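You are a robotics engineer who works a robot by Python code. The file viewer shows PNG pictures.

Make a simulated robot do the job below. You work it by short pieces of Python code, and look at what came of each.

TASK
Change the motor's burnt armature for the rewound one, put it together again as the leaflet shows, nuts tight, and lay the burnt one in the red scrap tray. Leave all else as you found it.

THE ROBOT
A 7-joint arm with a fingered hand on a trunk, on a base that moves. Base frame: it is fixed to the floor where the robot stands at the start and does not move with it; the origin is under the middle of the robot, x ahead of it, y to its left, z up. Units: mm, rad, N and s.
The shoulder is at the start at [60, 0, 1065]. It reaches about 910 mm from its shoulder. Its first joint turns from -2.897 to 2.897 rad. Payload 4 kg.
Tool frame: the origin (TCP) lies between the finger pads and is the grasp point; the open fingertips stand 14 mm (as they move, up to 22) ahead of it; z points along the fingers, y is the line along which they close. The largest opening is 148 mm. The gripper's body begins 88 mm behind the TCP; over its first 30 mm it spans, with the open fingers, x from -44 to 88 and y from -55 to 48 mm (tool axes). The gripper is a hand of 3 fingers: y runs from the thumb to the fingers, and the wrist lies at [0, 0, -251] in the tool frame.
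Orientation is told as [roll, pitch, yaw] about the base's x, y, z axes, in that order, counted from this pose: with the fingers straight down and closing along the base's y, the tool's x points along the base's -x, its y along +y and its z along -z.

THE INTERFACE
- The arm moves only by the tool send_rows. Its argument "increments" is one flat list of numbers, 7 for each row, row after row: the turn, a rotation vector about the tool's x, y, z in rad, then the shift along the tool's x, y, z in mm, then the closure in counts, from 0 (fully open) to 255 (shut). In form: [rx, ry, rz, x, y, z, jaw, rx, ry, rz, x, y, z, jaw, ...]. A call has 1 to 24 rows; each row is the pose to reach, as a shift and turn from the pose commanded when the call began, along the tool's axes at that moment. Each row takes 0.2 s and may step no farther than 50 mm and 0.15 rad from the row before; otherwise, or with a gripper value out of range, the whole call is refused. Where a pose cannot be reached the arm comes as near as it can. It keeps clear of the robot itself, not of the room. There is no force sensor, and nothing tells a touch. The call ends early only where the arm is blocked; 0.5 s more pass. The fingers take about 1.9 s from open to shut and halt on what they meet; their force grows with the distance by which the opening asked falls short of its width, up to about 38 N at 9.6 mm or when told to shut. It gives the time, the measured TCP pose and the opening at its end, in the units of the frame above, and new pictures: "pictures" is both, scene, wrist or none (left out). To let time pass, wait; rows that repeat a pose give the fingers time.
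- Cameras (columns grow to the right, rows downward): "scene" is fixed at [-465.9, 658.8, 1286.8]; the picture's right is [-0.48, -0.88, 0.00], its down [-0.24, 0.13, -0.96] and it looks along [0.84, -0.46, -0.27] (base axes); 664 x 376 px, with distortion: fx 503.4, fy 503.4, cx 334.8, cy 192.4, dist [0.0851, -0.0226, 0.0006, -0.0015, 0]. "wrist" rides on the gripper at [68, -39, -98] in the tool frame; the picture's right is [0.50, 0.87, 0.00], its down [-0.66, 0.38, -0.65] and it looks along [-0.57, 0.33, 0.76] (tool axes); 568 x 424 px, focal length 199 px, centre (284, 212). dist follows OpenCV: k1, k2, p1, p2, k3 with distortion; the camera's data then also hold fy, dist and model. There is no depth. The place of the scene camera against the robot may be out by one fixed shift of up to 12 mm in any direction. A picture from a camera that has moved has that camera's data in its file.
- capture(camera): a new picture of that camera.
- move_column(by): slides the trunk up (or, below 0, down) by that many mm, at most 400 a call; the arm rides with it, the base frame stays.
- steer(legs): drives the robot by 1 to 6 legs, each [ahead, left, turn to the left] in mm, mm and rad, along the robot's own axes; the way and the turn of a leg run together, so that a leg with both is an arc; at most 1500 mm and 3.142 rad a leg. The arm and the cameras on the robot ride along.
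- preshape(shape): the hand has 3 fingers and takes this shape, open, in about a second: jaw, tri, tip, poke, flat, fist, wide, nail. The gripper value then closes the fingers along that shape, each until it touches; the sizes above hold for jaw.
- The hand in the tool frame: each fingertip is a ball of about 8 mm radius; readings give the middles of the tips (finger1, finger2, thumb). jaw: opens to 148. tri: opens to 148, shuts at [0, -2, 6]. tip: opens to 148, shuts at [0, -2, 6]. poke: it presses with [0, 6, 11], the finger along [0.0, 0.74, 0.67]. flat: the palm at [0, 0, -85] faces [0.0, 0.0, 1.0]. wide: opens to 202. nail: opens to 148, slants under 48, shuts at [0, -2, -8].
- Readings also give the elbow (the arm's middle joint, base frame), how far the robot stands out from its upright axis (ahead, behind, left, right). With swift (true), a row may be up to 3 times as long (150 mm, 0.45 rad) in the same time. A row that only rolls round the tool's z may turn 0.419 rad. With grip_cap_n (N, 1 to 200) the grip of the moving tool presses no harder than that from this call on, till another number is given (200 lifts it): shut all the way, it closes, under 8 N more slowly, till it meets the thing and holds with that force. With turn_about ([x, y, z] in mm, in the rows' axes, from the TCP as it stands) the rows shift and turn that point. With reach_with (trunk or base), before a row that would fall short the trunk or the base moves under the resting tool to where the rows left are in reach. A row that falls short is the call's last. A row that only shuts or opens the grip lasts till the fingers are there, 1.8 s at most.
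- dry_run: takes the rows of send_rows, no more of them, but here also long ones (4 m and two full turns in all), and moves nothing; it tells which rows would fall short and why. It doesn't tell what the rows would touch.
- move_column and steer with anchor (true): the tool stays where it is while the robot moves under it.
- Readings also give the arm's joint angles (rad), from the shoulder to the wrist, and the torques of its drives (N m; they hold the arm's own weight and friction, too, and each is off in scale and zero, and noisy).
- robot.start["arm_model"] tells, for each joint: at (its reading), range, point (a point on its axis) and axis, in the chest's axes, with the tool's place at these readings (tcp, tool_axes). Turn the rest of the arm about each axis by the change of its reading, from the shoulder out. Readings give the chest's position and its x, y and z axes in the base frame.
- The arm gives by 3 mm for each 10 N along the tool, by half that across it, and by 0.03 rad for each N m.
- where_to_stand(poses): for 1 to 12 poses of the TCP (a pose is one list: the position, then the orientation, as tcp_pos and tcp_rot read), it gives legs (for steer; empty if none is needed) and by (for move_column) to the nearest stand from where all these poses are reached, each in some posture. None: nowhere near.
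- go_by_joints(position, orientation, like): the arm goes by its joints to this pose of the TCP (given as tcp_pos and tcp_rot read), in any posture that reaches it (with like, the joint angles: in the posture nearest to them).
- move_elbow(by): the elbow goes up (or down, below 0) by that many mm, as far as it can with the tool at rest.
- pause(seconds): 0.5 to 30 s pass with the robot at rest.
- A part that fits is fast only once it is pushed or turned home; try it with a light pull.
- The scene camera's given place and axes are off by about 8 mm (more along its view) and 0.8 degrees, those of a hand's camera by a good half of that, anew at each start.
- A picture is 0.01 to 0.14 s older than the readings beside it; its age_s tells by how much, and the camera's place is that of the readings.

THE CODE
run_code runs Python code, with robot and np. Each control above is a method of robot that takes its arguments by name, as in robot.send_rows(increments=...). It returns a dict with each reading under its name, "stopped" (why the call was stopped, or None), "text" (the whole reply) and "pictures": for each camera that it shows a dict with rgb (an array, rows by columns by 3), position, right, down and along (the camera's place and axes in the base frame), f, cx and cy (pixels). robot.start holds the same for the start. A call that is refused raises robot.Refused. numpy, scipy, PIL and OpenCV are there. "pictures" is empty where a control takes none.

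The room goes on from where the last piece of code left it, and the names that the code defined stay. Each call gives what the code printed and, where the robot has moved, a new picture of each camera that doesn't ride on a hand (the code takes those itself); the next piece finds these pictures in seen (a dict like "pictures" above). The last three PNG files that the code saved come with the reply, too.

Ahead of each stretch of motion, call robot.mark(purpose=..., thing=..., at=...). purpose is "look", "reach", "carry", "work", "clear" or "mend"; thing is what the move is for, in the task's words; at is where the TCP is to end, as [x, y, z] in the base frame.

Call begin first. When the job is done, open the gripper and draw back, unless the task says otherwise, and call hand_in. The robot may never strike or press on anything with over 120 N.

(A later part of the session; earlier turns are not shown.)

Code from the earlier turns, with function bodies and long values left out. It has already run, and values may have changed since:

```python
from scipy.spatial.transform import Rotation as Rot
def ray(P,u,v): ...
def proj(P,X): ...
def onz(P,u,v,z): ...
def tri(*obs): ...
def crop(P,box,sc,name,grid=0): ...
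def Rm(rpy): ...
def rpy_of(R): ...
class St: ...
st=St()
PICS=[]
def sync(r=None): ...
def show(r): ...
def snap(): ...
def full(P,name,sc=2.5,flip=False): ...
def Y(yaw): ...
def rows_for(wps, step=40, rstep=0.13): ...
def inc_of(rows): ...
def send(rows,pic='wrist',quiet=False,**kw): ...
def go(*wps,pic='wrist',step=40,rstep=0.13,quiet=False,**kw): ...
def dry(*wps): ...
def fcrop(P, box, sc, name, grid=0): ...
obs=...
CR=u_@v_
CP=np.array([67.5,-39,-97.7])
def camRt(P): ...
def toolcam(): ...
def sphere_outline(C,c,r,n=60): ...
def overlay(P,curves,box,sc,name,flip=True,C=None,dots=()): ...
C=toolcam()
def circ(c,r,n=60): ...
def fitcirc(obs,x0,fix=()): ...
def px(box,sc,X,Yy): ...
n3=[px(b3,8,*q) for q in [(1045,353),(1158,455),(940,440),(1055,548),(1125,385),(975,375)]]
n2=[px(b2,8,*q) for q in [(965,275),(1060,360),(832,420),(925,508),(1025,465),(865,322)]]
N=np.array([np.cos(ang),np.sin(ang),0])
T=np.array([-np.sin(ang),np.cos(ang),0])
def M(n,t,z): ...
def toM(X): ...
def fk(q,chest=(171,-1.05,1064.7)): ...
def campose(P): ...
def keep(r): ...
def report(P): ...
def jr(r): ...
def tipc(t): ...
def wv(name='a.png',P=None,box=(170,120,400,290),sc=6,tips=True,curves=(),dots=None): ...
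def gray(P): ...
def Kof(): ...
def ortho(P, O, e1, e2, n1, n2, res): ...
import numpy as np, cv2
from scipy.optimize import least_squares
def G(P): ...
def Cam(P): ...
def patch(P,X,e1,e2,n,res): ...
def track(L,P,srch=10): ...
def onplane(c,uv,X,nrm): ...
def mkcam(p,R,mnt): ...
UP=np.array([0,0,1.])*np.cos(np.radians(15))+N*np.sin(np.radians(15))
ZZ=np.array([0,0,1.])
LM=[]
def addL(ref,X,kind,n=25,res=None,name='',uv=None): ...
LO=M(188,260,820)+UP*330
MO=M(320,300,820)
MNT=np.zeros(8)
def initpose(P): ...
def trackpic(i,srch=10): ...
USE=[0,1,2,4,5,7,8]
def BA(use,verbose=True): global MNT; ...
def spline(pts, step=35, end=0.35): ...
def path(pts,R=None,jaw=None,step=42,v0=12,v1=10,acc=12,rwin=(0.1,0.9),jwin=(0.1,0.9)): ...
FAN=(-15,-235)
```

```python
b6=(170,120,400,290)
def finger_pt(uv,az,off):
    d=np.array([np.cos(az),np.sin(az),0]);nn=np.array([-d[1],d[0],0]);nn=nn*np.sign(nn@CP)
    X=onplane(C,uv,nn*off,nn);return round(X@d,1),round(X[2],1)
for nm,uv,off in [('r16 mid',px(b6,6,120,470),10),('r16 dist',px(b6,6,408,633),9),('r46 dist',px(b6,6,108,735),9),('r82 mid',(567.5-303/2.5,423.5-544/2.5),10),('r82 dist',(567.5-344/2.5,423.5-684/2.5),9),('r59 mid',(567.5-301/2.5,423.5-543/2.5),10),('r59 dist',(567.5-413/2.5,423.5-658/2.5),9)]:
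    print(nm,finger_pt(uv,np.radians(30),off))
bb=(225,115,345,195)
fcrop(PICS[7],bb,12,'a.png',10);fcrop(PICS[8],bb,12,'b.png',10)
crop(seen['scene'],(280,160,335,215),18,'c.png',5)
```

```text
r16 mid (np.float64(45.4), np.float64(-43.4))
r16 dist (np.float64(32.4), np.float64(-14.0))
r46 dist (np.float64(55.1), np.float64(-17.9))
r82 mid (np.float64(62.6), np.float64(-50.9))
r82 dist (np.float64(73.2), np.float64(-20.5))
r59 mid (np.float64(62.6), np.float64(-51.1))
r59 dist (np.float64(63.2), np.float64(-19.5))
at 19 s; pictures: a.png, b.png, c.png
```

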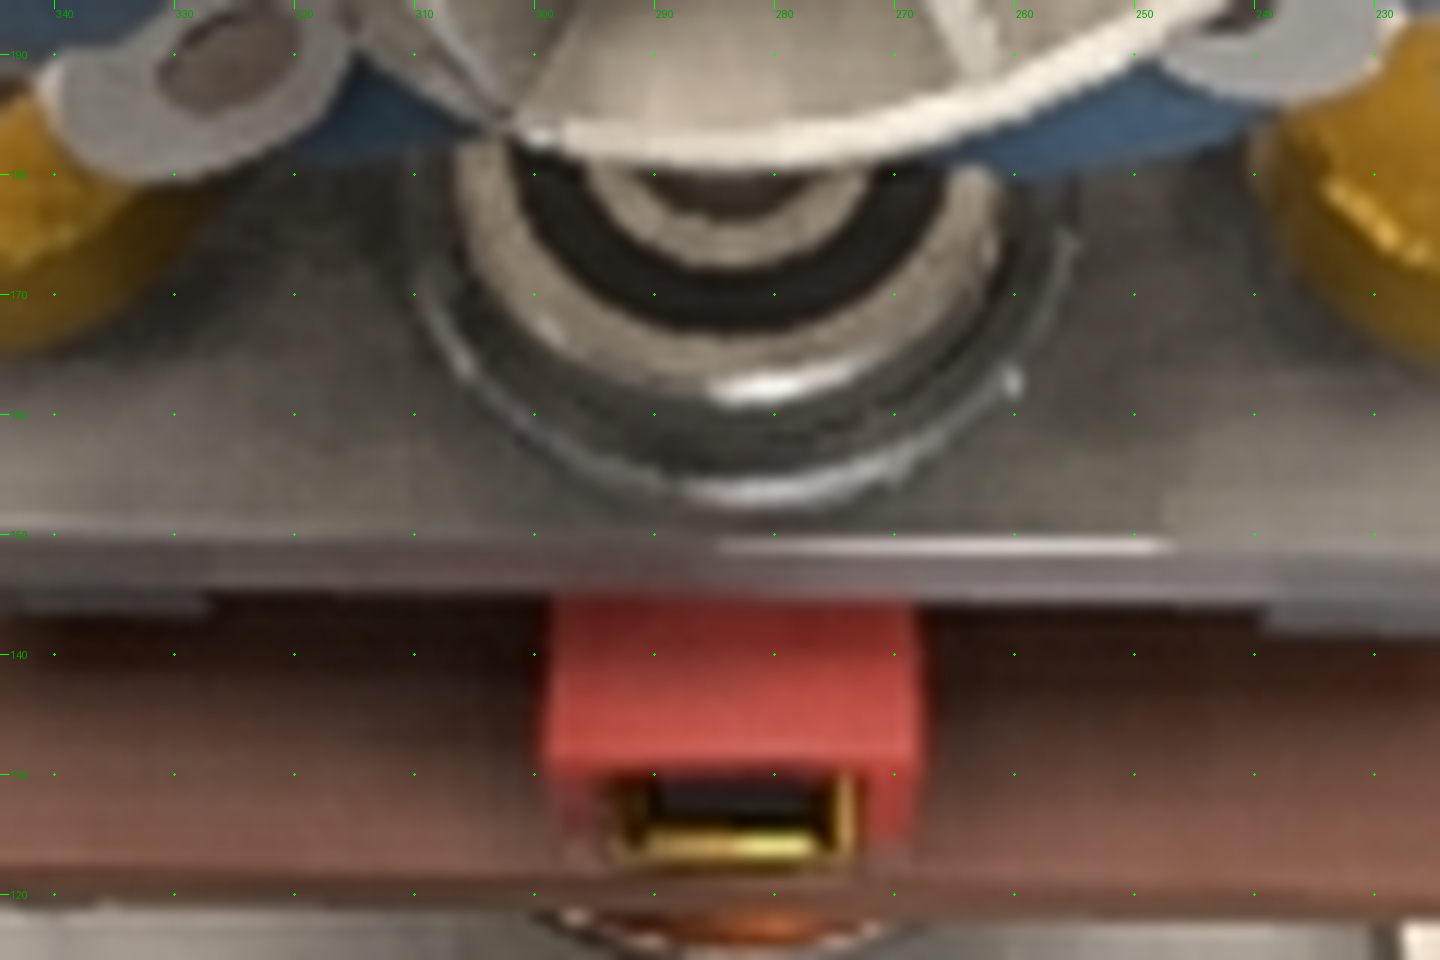

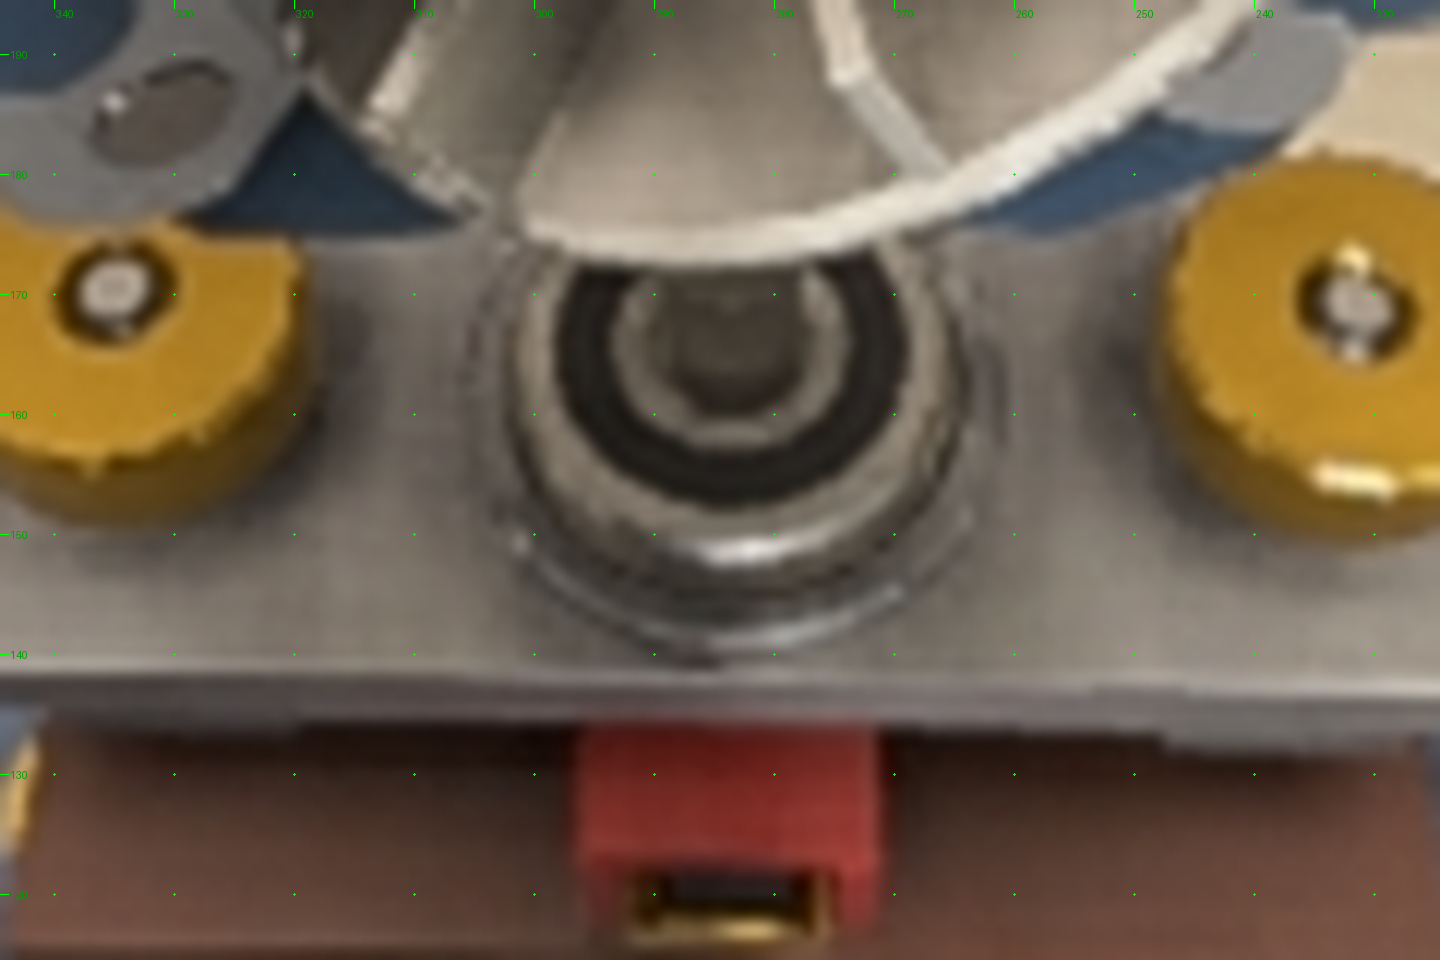

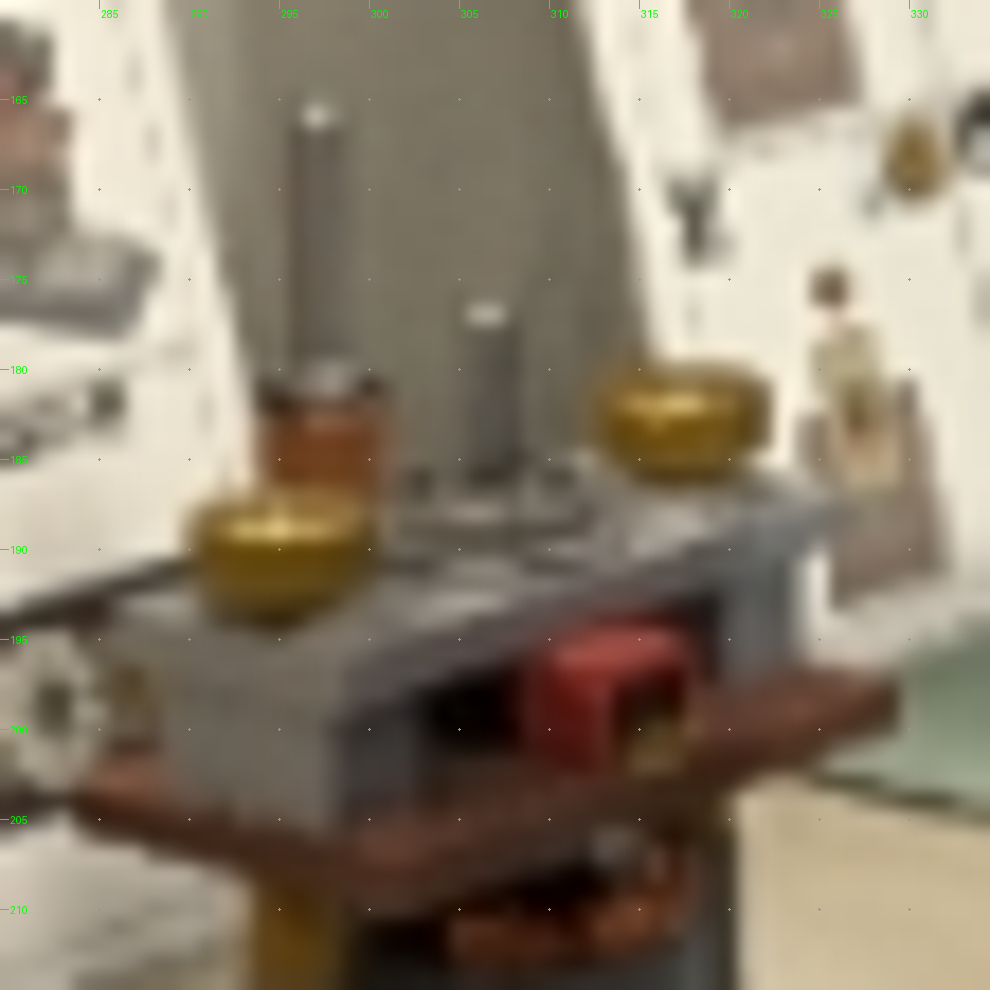

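```python
def pp(box,sc,L): return [px(box,sc,*q) for q in L]
c7,c8=PICS[7]['cam'],PICS[8]['cam']
def pf(nm,obs,x0,fix=()):
    y,e=fitcirc(obs,x0,fix);print(nm,toM(y[:3]),'r',round(y[3],2),'e',round(e,2));return y
pf('black',[(c8,pp(bb,12,[(555,350),(908,350),(730,507),(600,458),(862,455)]))],[630,167,965,11],fix=(2,))
pf('black7',[(c7,pp(bb,12,[(512,160),(948,190),(725,333),(580,282),(880,287)]))],[630,167,965,11],fix=(2,))
pf('black both',[(c8,pp(bb,12,[(555,350),(908,350),(730,507),(600,458),(862,455)])),(c7,pp(bb,12,[(512,160),(948,190),(725,333),(580,282),(880,287)]))],[630,167,965,11])
for z in (962,965): pf('race',[(c8,pp(bb,12,[(514,360),(945,360),(730,556),(580,500),(885,495)]))],[630,167,z,14],fix=(2,))
for z in (957,960): pf('boss',[(c8,pp(bb,12,[(470,380),(1000,380),(730,643),(520,545),(900,594),(968,520)]))],[630,167,z,18],fix=(2,))
def trM(obs): 
    X,e=tri(*[(Cam(PICS[i]),*uv) for i,uv in obs.items()]);return toM(X),e
obs['studR'].update({8:px(bb,12,1357,305)});obs['studL'].update({8:px(bb,12,113,288)})
for k,o in obs.items():
    o={(4 if i==3 else i):uv for i,uv in o.items()};print(k,*trM(o))
fcrop(PICS[8],(205,95,365,195),9,'a.png',10)
fcrop(PICS[5],(205,95,365,215),9,'b.png',10)
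```

```text
black [  1.35  -0.92 965.  ] r 12.15 e 0.07
black7 [ -3.24  -0.76 965.  ] r 12.36 e 0.02
black both [ 32.41  -0.88 908.28] r 17.59 e 0.51
race [  2.33  -0.84 962.  ] r 15.06 e 0.02
race [  0.74  -0.84 965.  ] r 14.76 e 0.02
boss [  2.29  -1.25 957.  ] r 19.01 e 0.06
boss [  0.75  -1.24 960.  ] r 18.64 e 0.06
shaft [ -0.44  -0.82 991.95] [0.0, 0.0]
studR [ -0.27 -41.96 972.71] [0.0, 0.3, 0.3]
studL [ -0.03  39.73 973.7 ] [0.2, 0.2, 0.4]
screwR [ -0.89 -88.61 836.18] [0.0, 0.0]
bridgeFR [-19.88 -52.45 956.69] [0.2, 0.2]
bridgeFL [-19.21  50.46 958.84] [0.5, 0.5]
plateFR [-29.47 -52.68 927.  ] [0.1, 0.1]
plateFL [-29.14  50.55 932.35] [0.4, 0.4]
baseFR [-26.54 -76.95 843.47] [0.2, 0.2]
baseFL [-24.63  74.86 844.1 ] [0.3, 0.3]
hole1 [-11.64 -65.13 857.76] [0.1, 0.1]
small [139.48 -63.52 832.37] [0.5, 0.5]
newtop [ 142.4  -130.1   976.83] [0.1, 0.1]
at 19 s; pictures: a.png, b.png
```

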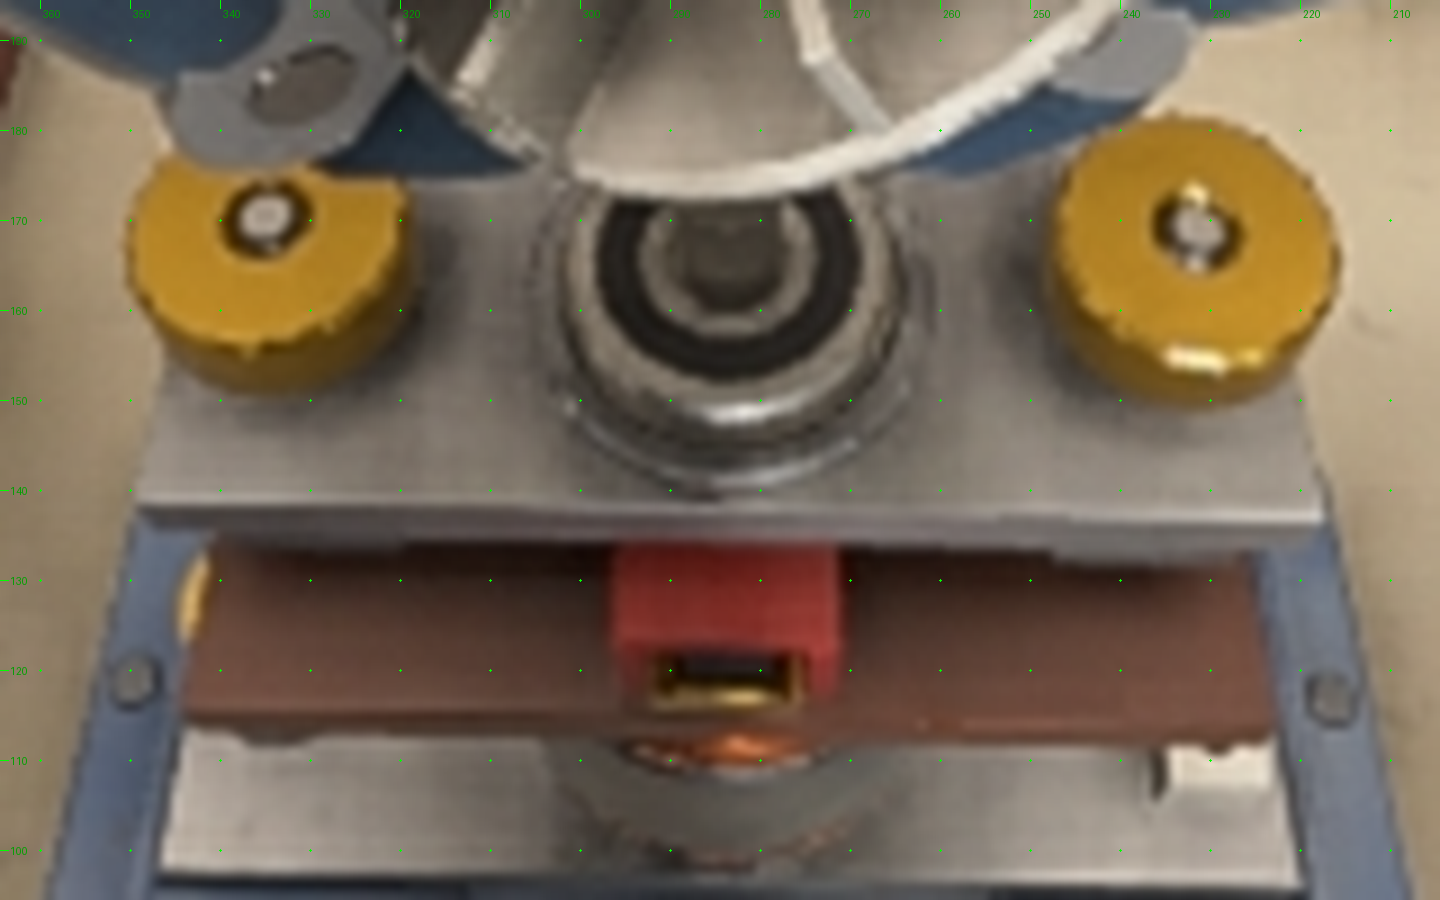

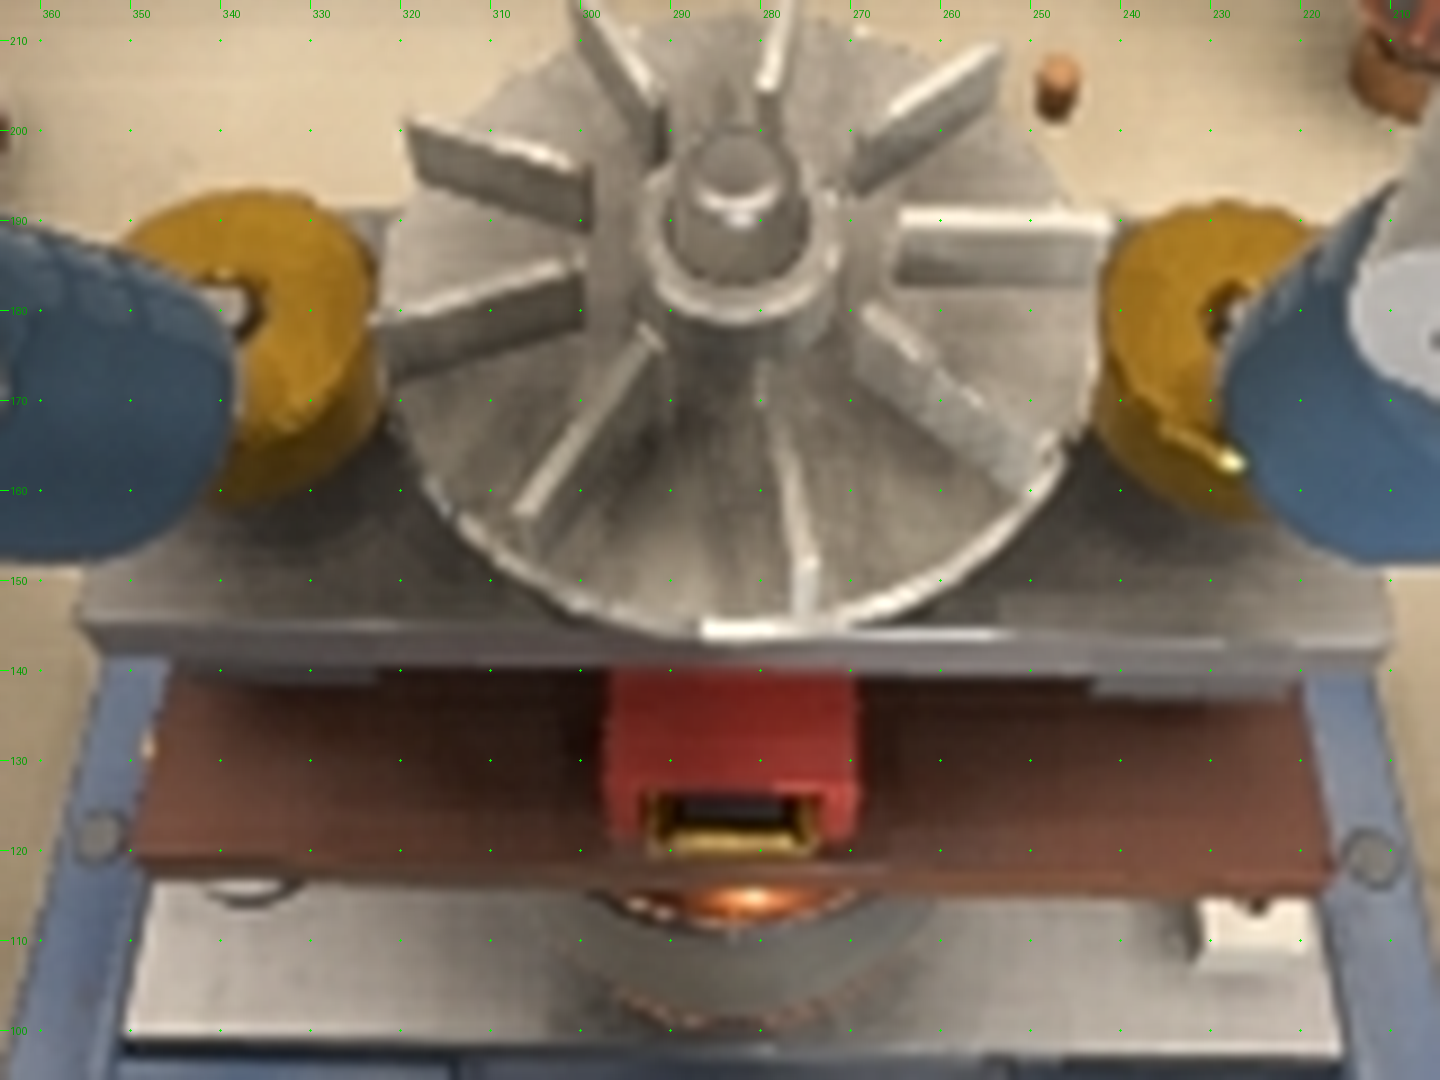

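```python
FKOFF=-(0.3*N-1.2*T-0.1*ZZ)
def loc(i=-1,verbose=True):
    i=i%len(PICS);P=PICS[i];initpose(P)
    cp,cR=campose(P);fp,fR=fk(P['q'],P['chest']);fp=fp+FKOFF
    for it in range(2):
        trackpic(i)
        Ls=[L for L in LM if L.get('ok') and i in L['obs']]
        X=np.array([L['X'] for L in Ls]).reshape(-1,3);U=np.array([L['obs'][i] for L in Ls]).reshape(-1,2)
        sg=np.array([0.6 if L['kind']=='obj' else 0.25 for L in Ls]).reshape(-1,1)
        def res(x):
            R=Rot.from_rotvec(x[3:]).as_matrix()@cR;e=(proj(mkcam(x[:3],R,MNT),X).reshape(-1,2)-U)/sg;nr=np.linalg.norm(e,axis=1,keepdims=True)+1e-9
            e=e*np.sqrt(4*np.log1p(nr**2/4))/nr
            return np.r_[e.ravel(),(x[:3]-cp)/0.7,x[3:]/0.0012,(x[:3]-P['tp'])/0.8,Rot.from_matrix(R@P['tR'].T).as_rotvec()/0.002,(x[:3]-fp)/0.7,Rot.from_matrix(R@fR.T).as_rotvec()/0.0015]
        o=least_squares(res,np.r_[cp,0,0,0],x_scale='jac');P['bp']=o.x[:3];P['bR']=Rot.from_rotvec(o.x[3:]).as_matrix()@cR;initpose(P)
    if verbose:
        print('  loc',i,'n',len(Ls),'M',toM(P['bp']),'rpy',(rpy_of(P['bR'])*1000).round(1),'fk-',toM(fp)-toM(P['bp']),'| act-cmd',toM(P['bp'])-toM(P['cmd'][0]) if 'cmd' in P else '')
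    return P
def shift_to(target,P=None):
    # commanded position that should bring the actual TCP to target
    P=P or PICS[-1];return np.array(target)+(P['cmd'][0]-P['bp'])
def jw(w): return 255*(1-w/148)
PICS[7]['q']=PICS[6]['q']
loc(9);loc(10)
robot.mark(purpose='clear',thing='fan',at=list(M(*FAN,880)))
r=go((M(*FAN,846),None,None),(M(*FAN,866),None,None),pic=None,quiet=True) if False else None
robot.mark(purpose='reach',thing='bearing',at=list(M(-0.2,-1,975)))
r=send(path([M(*FAN,900),M(-8,-130,1025),M(-1.5,-1.5,1030),M(-1.5,-1.5,998)],jaw=jr(27),jwin=(0.2,0.7)))
P=loc();wv()
```

```text
loc 9 n 3 M [ -13.38 -234.6   841.12] rpy [ -0.5   0.7 -91. ] fk- [-0.1   0.43  0.69] | act-cmd [1.62 0.4  1.12]
  loc 10 n 1 M [ -13.86 -235.    839.03] rpy [ -1.2  -0.8 -89.3] fk- [-0.01  0.32 -0.43] | act-cmd [1.14 0.   2.03]
  pic 11
t 21.8 pos [628.0, 166.5, 998.2] rot [0.0, 0.001, -0.09] w 39.2 stop None
  tips [[23.0, 12.3, 4.5], [-22.5, 12.6, 5.6], [-0.2, -27.0, 6.1]] q [-0.36, 0.297, 0.044, 1.787, -0.016, 1.059, -1.072]
  tq [0.47, -12.73, 0.47, -5.19, 0.07, -0.03, -0.02] chest [170.9, -1.1, 1064.5]
  cmd [629.06 165.31 998.  ] [ 0.    0.   -0.09] err [-1.06  1.19  0.2 ]
  loc 11 n 25 M [ -0.73  -1.11 999.12] rpy [ -1.5  -1.  -90. ] fk- [ 0.13  0.79 -0.69] | act-cmd [0.77 0.39 1.12]
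at 22 s; pictures: scene, a.png
```

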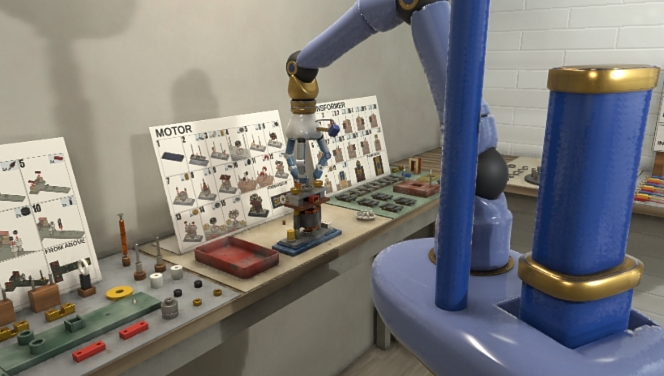

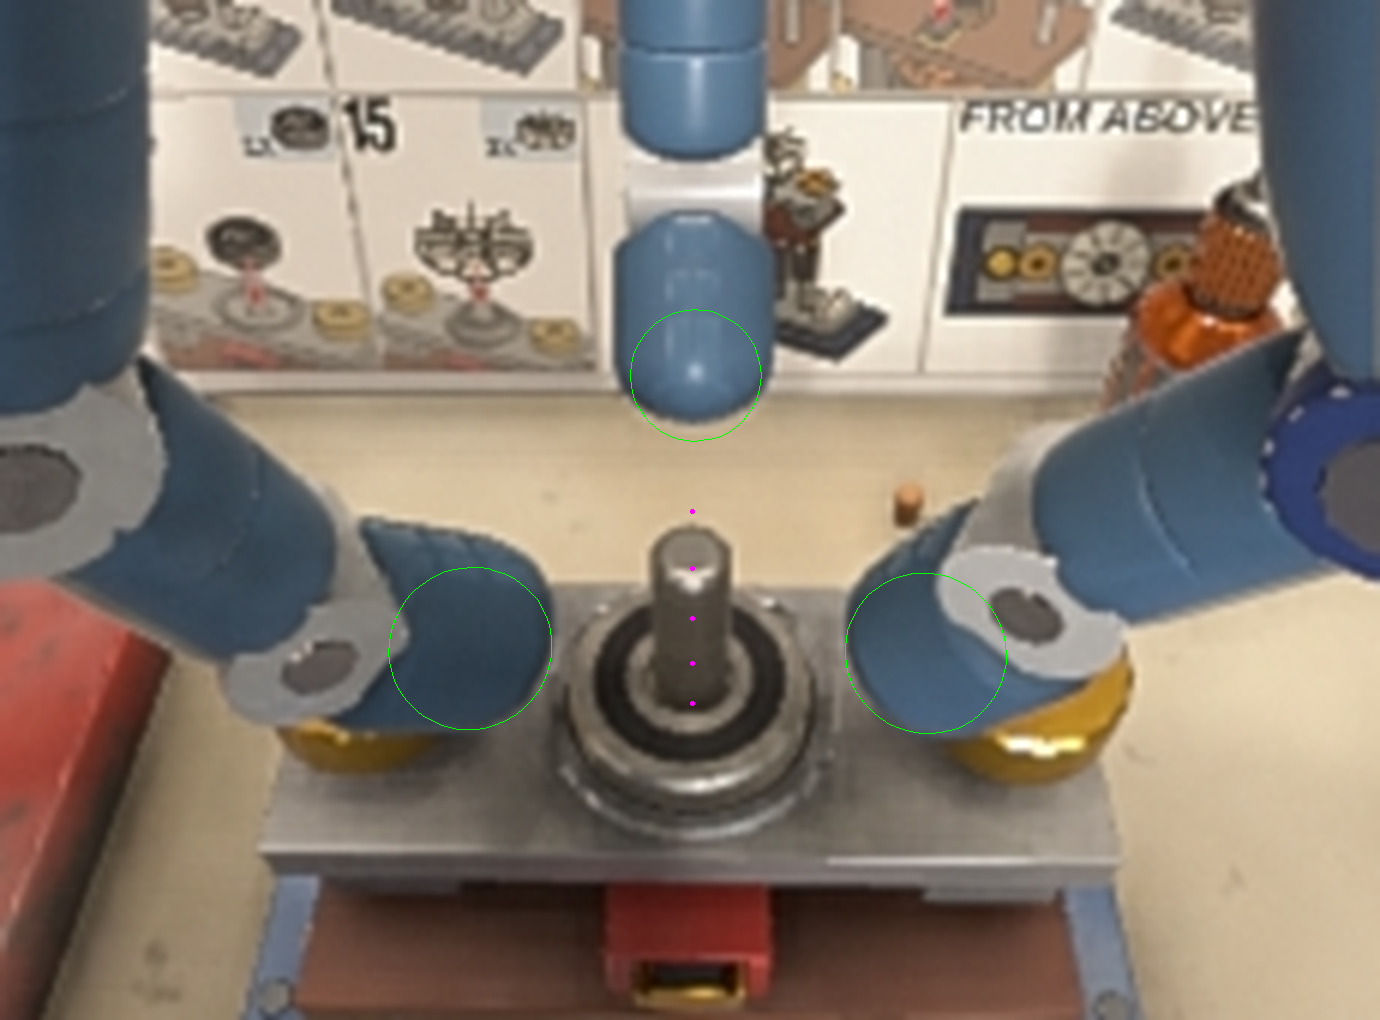

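```python
A0=(-0.2,-1.0)
r=go((shift_to(M(*A0,978)),None,None,11),(None,None,jw(25)),(None,None,None),grip_cap_n=10)
P=loc();wv()
```

```text
pic 12
t 23.9 pos [628.7, 166.6, 978.5] rot [-0.001, 0.001, -0.089] w 26.2 stop None
  tips [[15.9, 9.2, 3.8], [-13.1, 7.5, 4.1], [0.1, -19.1, 5.2]] q [-0.401, 0.319, -0.007, 1.822, 0.002, 1.002, -1.087]
  tq [0.39, -12.6, -0.16, -4.56, -0.16, -0.05, 0.0] chest [170.7, -1.1, 1064.9]
  cmd [629.5  165.63 976.88] [ 0.    0.   -0.09] err [-0.8   0.97  1.62]
  loc 12 n 20 M [ -1.48  -1.01 979.05] rpy [ -0.4   0.1 -89.9] fk- [-0.26  0.33 -0.19] | act-cmd [-0.51  0.38  2.17]
at 24 s; pictures: scene, a.png
```

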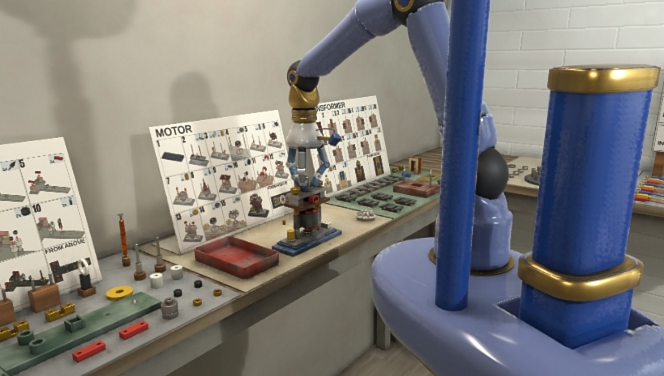

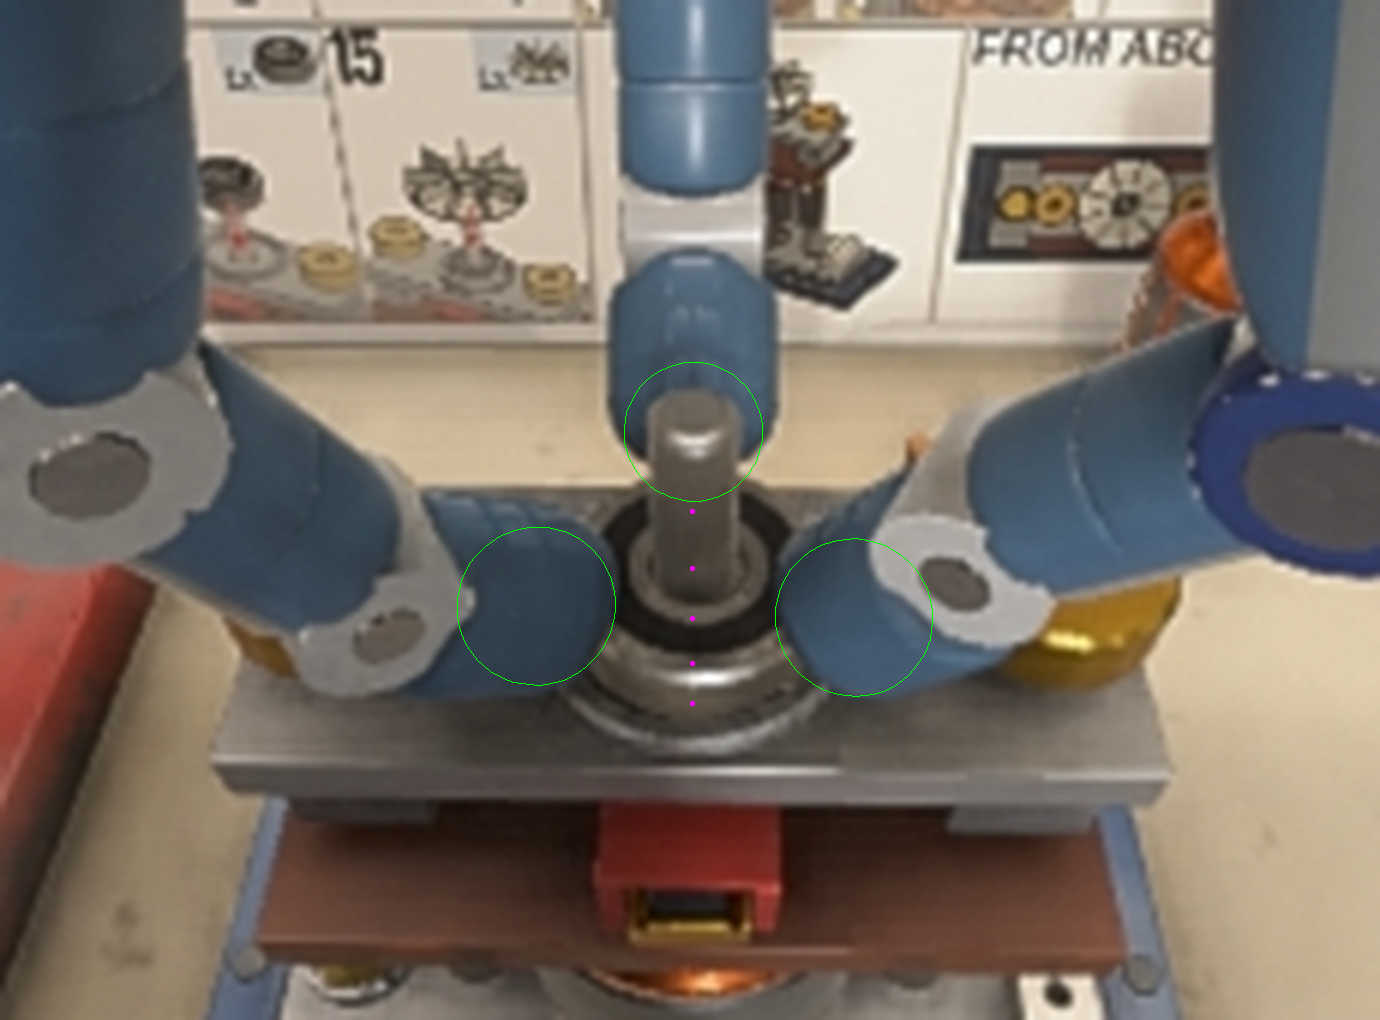

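```python
robot.mark(purpose='mend',thing='bearing',at=list(M(*A0,990)))
r=go((st.p+[0,0,13],None,jw(40)),pic=None,quiet=True)
r=robot.preshape(shape='nail');keep(r);show(r);st.jaw=0
robot.mark(purpose='reach',thing='bearing',at=list(M(*A0,972)))
r=go((None,None,jw(38)),(None,None,None))
P=loc();wv()
crop(robot.capture(camera='scene')['pictures']['scene'],(275,140,335,205),15,'c.png',5)
```

```text
t 25.6 pos [629.2, 168.9, 991.2] rot [-0.001, 0.001, -0.089] w 142.6 stop None
  tips [[69.3, 40.1, 7.1], [-70.0, 39.9, 6.6], [0.1, -80.2, 6.0]] q [-0.403, 0.307, -0.005, 1.799, 0.002, 1.035, -1.084]
  tq [0.31, -13.62, 0.26, -4.97, -0.02, 0.0, -0.01] chest [171.0, -1.1, 1064.9]
  pic 13
t 28.6 pos [629.2, 168.9, 991.2] rot [-0.001, 0.001, -0.089] w 38.2 stop None
  tips [[22.9, 12.8, -7.9], [-22.9, 12.9, -7.8], [0.6, -26.6, -8.1]] q [-0.403, 0.307, -0.005, 1.799, 0.002, 1.035, -1.084]
  tq [0.07, -13.49, 0.25, -5.16, -0.01, 0.07, 0.02] chest [171.0, -1.1, 1064.9]
  cmd [629.5  165.63 989.88] [ 0.    0.   -0.09] err [-0.3   3.27  1.32]
  loc 13 n 24 M [ -0.11   0.24 990.84] rpy [ -1.1  -0.7 -89.8] fk- [ 0.34  0.67 -0.02] | act-cmd [0.86 1.63 0.96]
at 29 s; pictures: scene, a.png, c.png
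```

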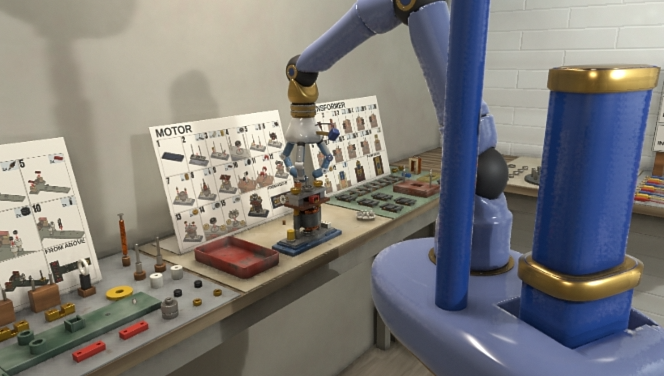

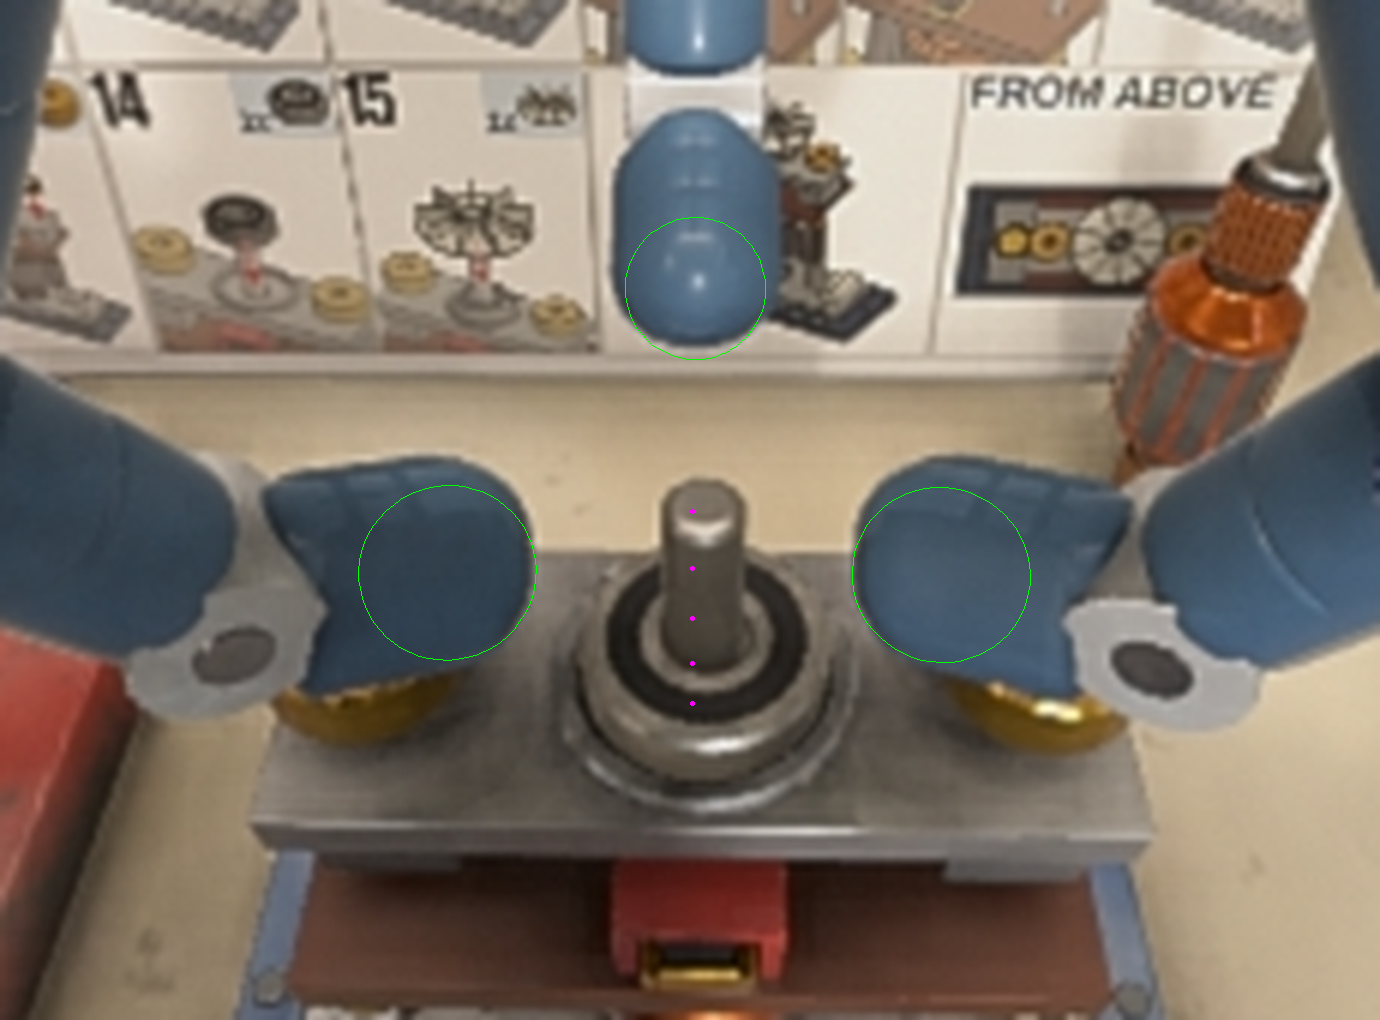

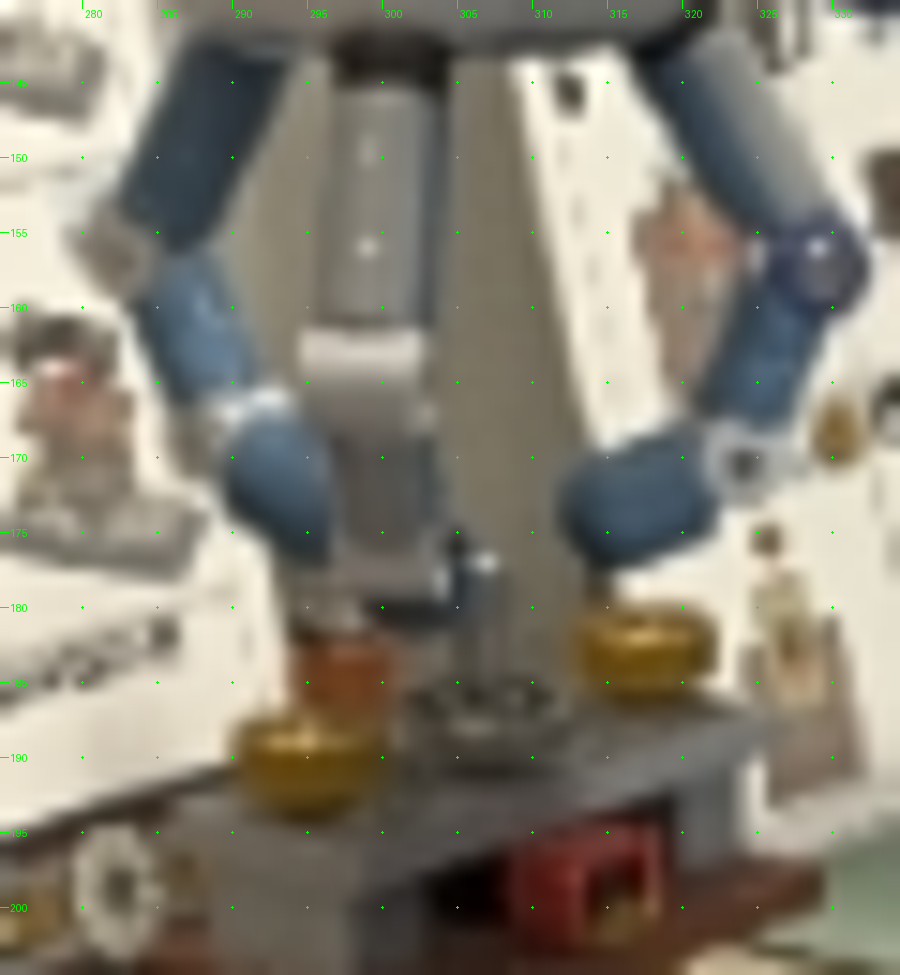

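```python
tg=shift_to(M(*A0,960))
r=go((tg+[0,0,14],None,None,20),(tg,None,None,7))
P=loc();wv()
```

```text
pic 14
t 29.6 pos [629.8, 165.9, 965.2] rot [-0.011, -0.004, -0.095] w 39.0 stop None
  tips [[22.9, 12.8, -7.9], [-22.9, 12.9, -7.8], [0.1, -25.6, -10.9]] q [-0.403, 0.34, -0.007, 1.836, -0.01, 0.967, -1.075]
  tq [0.09, -8.5, -0.23, -2.99, -0.09, -1.52, -0.15] chest [169.2, 0.1, 1064.7]
  cmd [629.94 164.47 959.04] [ 0.    0.   -0.09] err [-0.14  1.43  6.16]
  loc 14 n 18 M [ -1.43  -2.45 966.09] rpy [ -9.9  -3.9 -94.2] fk- [ 0.01  1.81 -0.56] | act-cmd [-0.37  0.18  7.05]
at 30 s; pictures: scene, a.png
```

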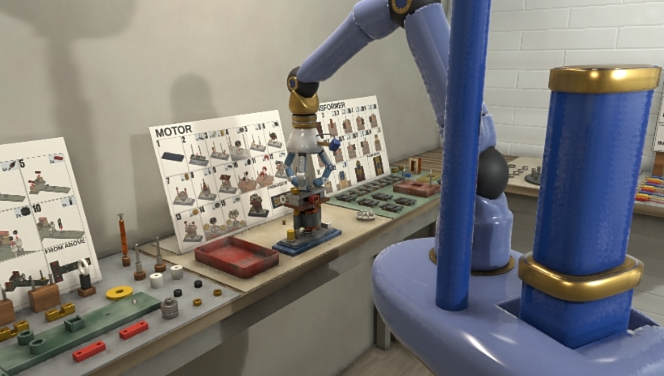

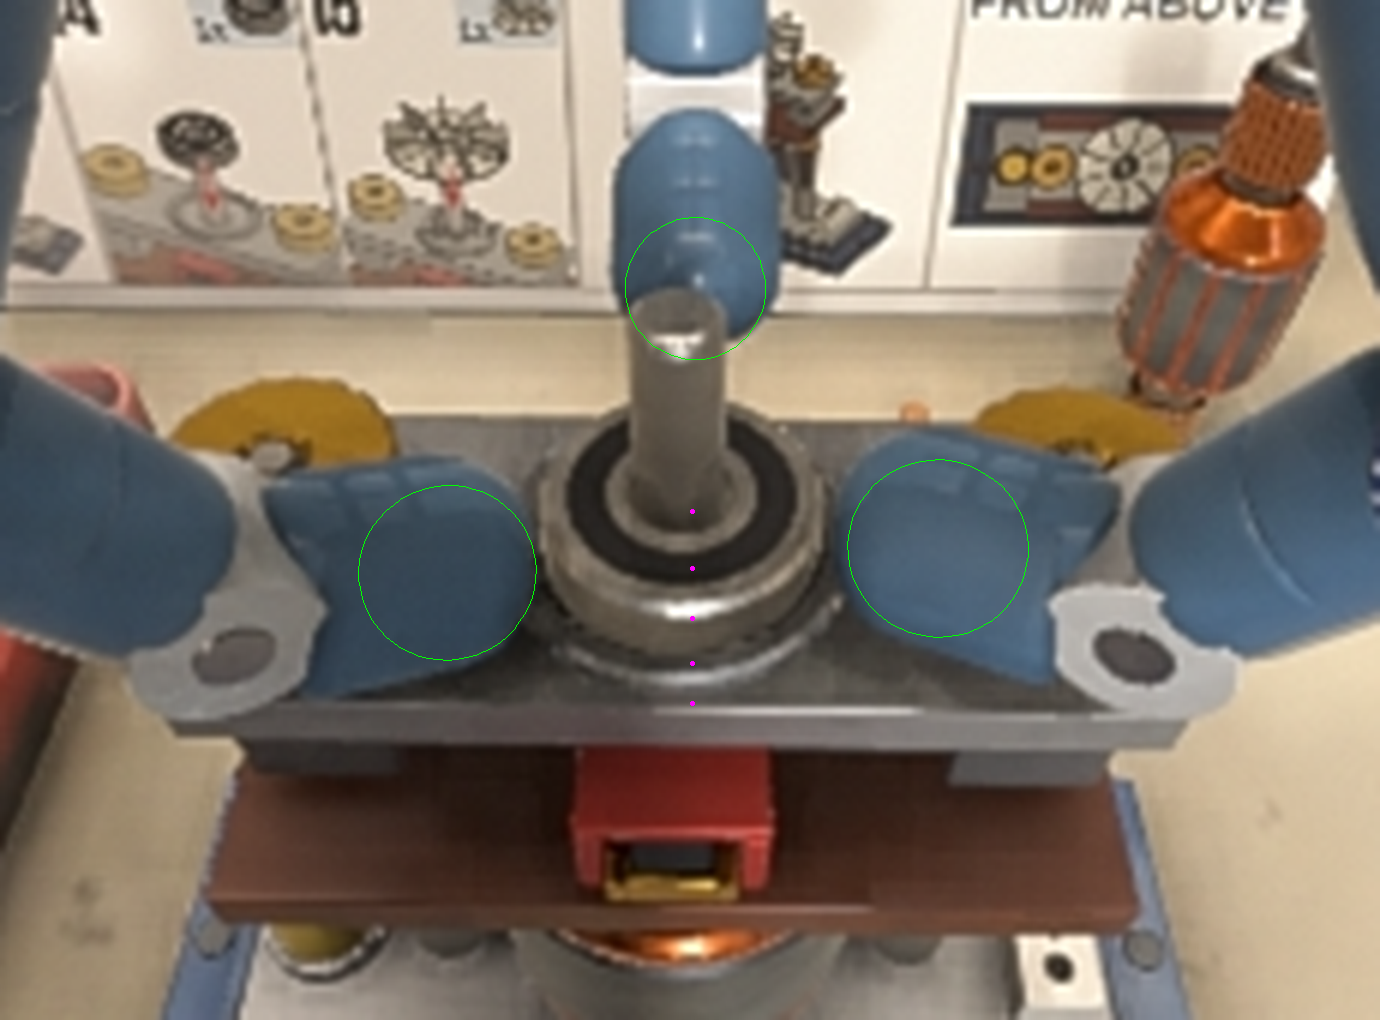

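```python
robot.mark(purpose='mend',thing='bearing',at=list(M(*A0,992)))
r=go((st.p+[0,0,10],None,None),(st.p+[0,0,32],None,None),quiet=True)
P=loc()
b9=(205,95,365,195)
top=pp(b9,9,[(1180,116),(1100,143),(1055,230),(1090,310),(1200,365),(1300,335),(1338,260),(1290,160)])
for z in (970,972): y=pf('nutR top',[(c8,top)],[647,130,z,12.6],fix=(2,))
y=pf('nutR top 2v',[(c8,top),(PICS[2]['cam'],n2),(PICS[4]['cam'],n3)],[647,130,971,12.6])
cs=[circ([y[0],y[1],z],y[3]) for z in (y[2],958)]+[circ(M(-0.1,39.7,z),y[3]) for z in (y[2],958)]+[circ(M(*A0,961.8),18.4),circ(M(*A0,958),18.4),circ(M(*A0,966.8),14.6)]
cs+=[np.array([M(-0.2+a*19.5,-1+b*51.5,958) for a,b in[(1,1),(1,-1),(-1,-1),(-1,1),(1,1)]])]
overlay(PICS[8],cs,b9,9,'a.png',C=c8)
overlay(PICS[11],cs,(205,95,365,195),9,'b.png',C=PICS[11]['cam'])
```

```text
pic 15
  loc 15 n 24 M [  0.33  -2.71 993.5 ] rpy [ -1.2  -1.9 -90.1] fk- [0.65 2.46 0.3 ] | act-cmd [ 1.39 -0.08  2.47]
nutR top [  0.74 -42.68 970.  ] r 12.39 e 0.25
nutR top [ -0.36 -42.1  972.  ] r 12.22 e 0.24
nutR top 2v [ -0.27 -42.15 971.42] r 12.43 e 0.35
at 30 s; pictures: scene, a.png, b.png
```

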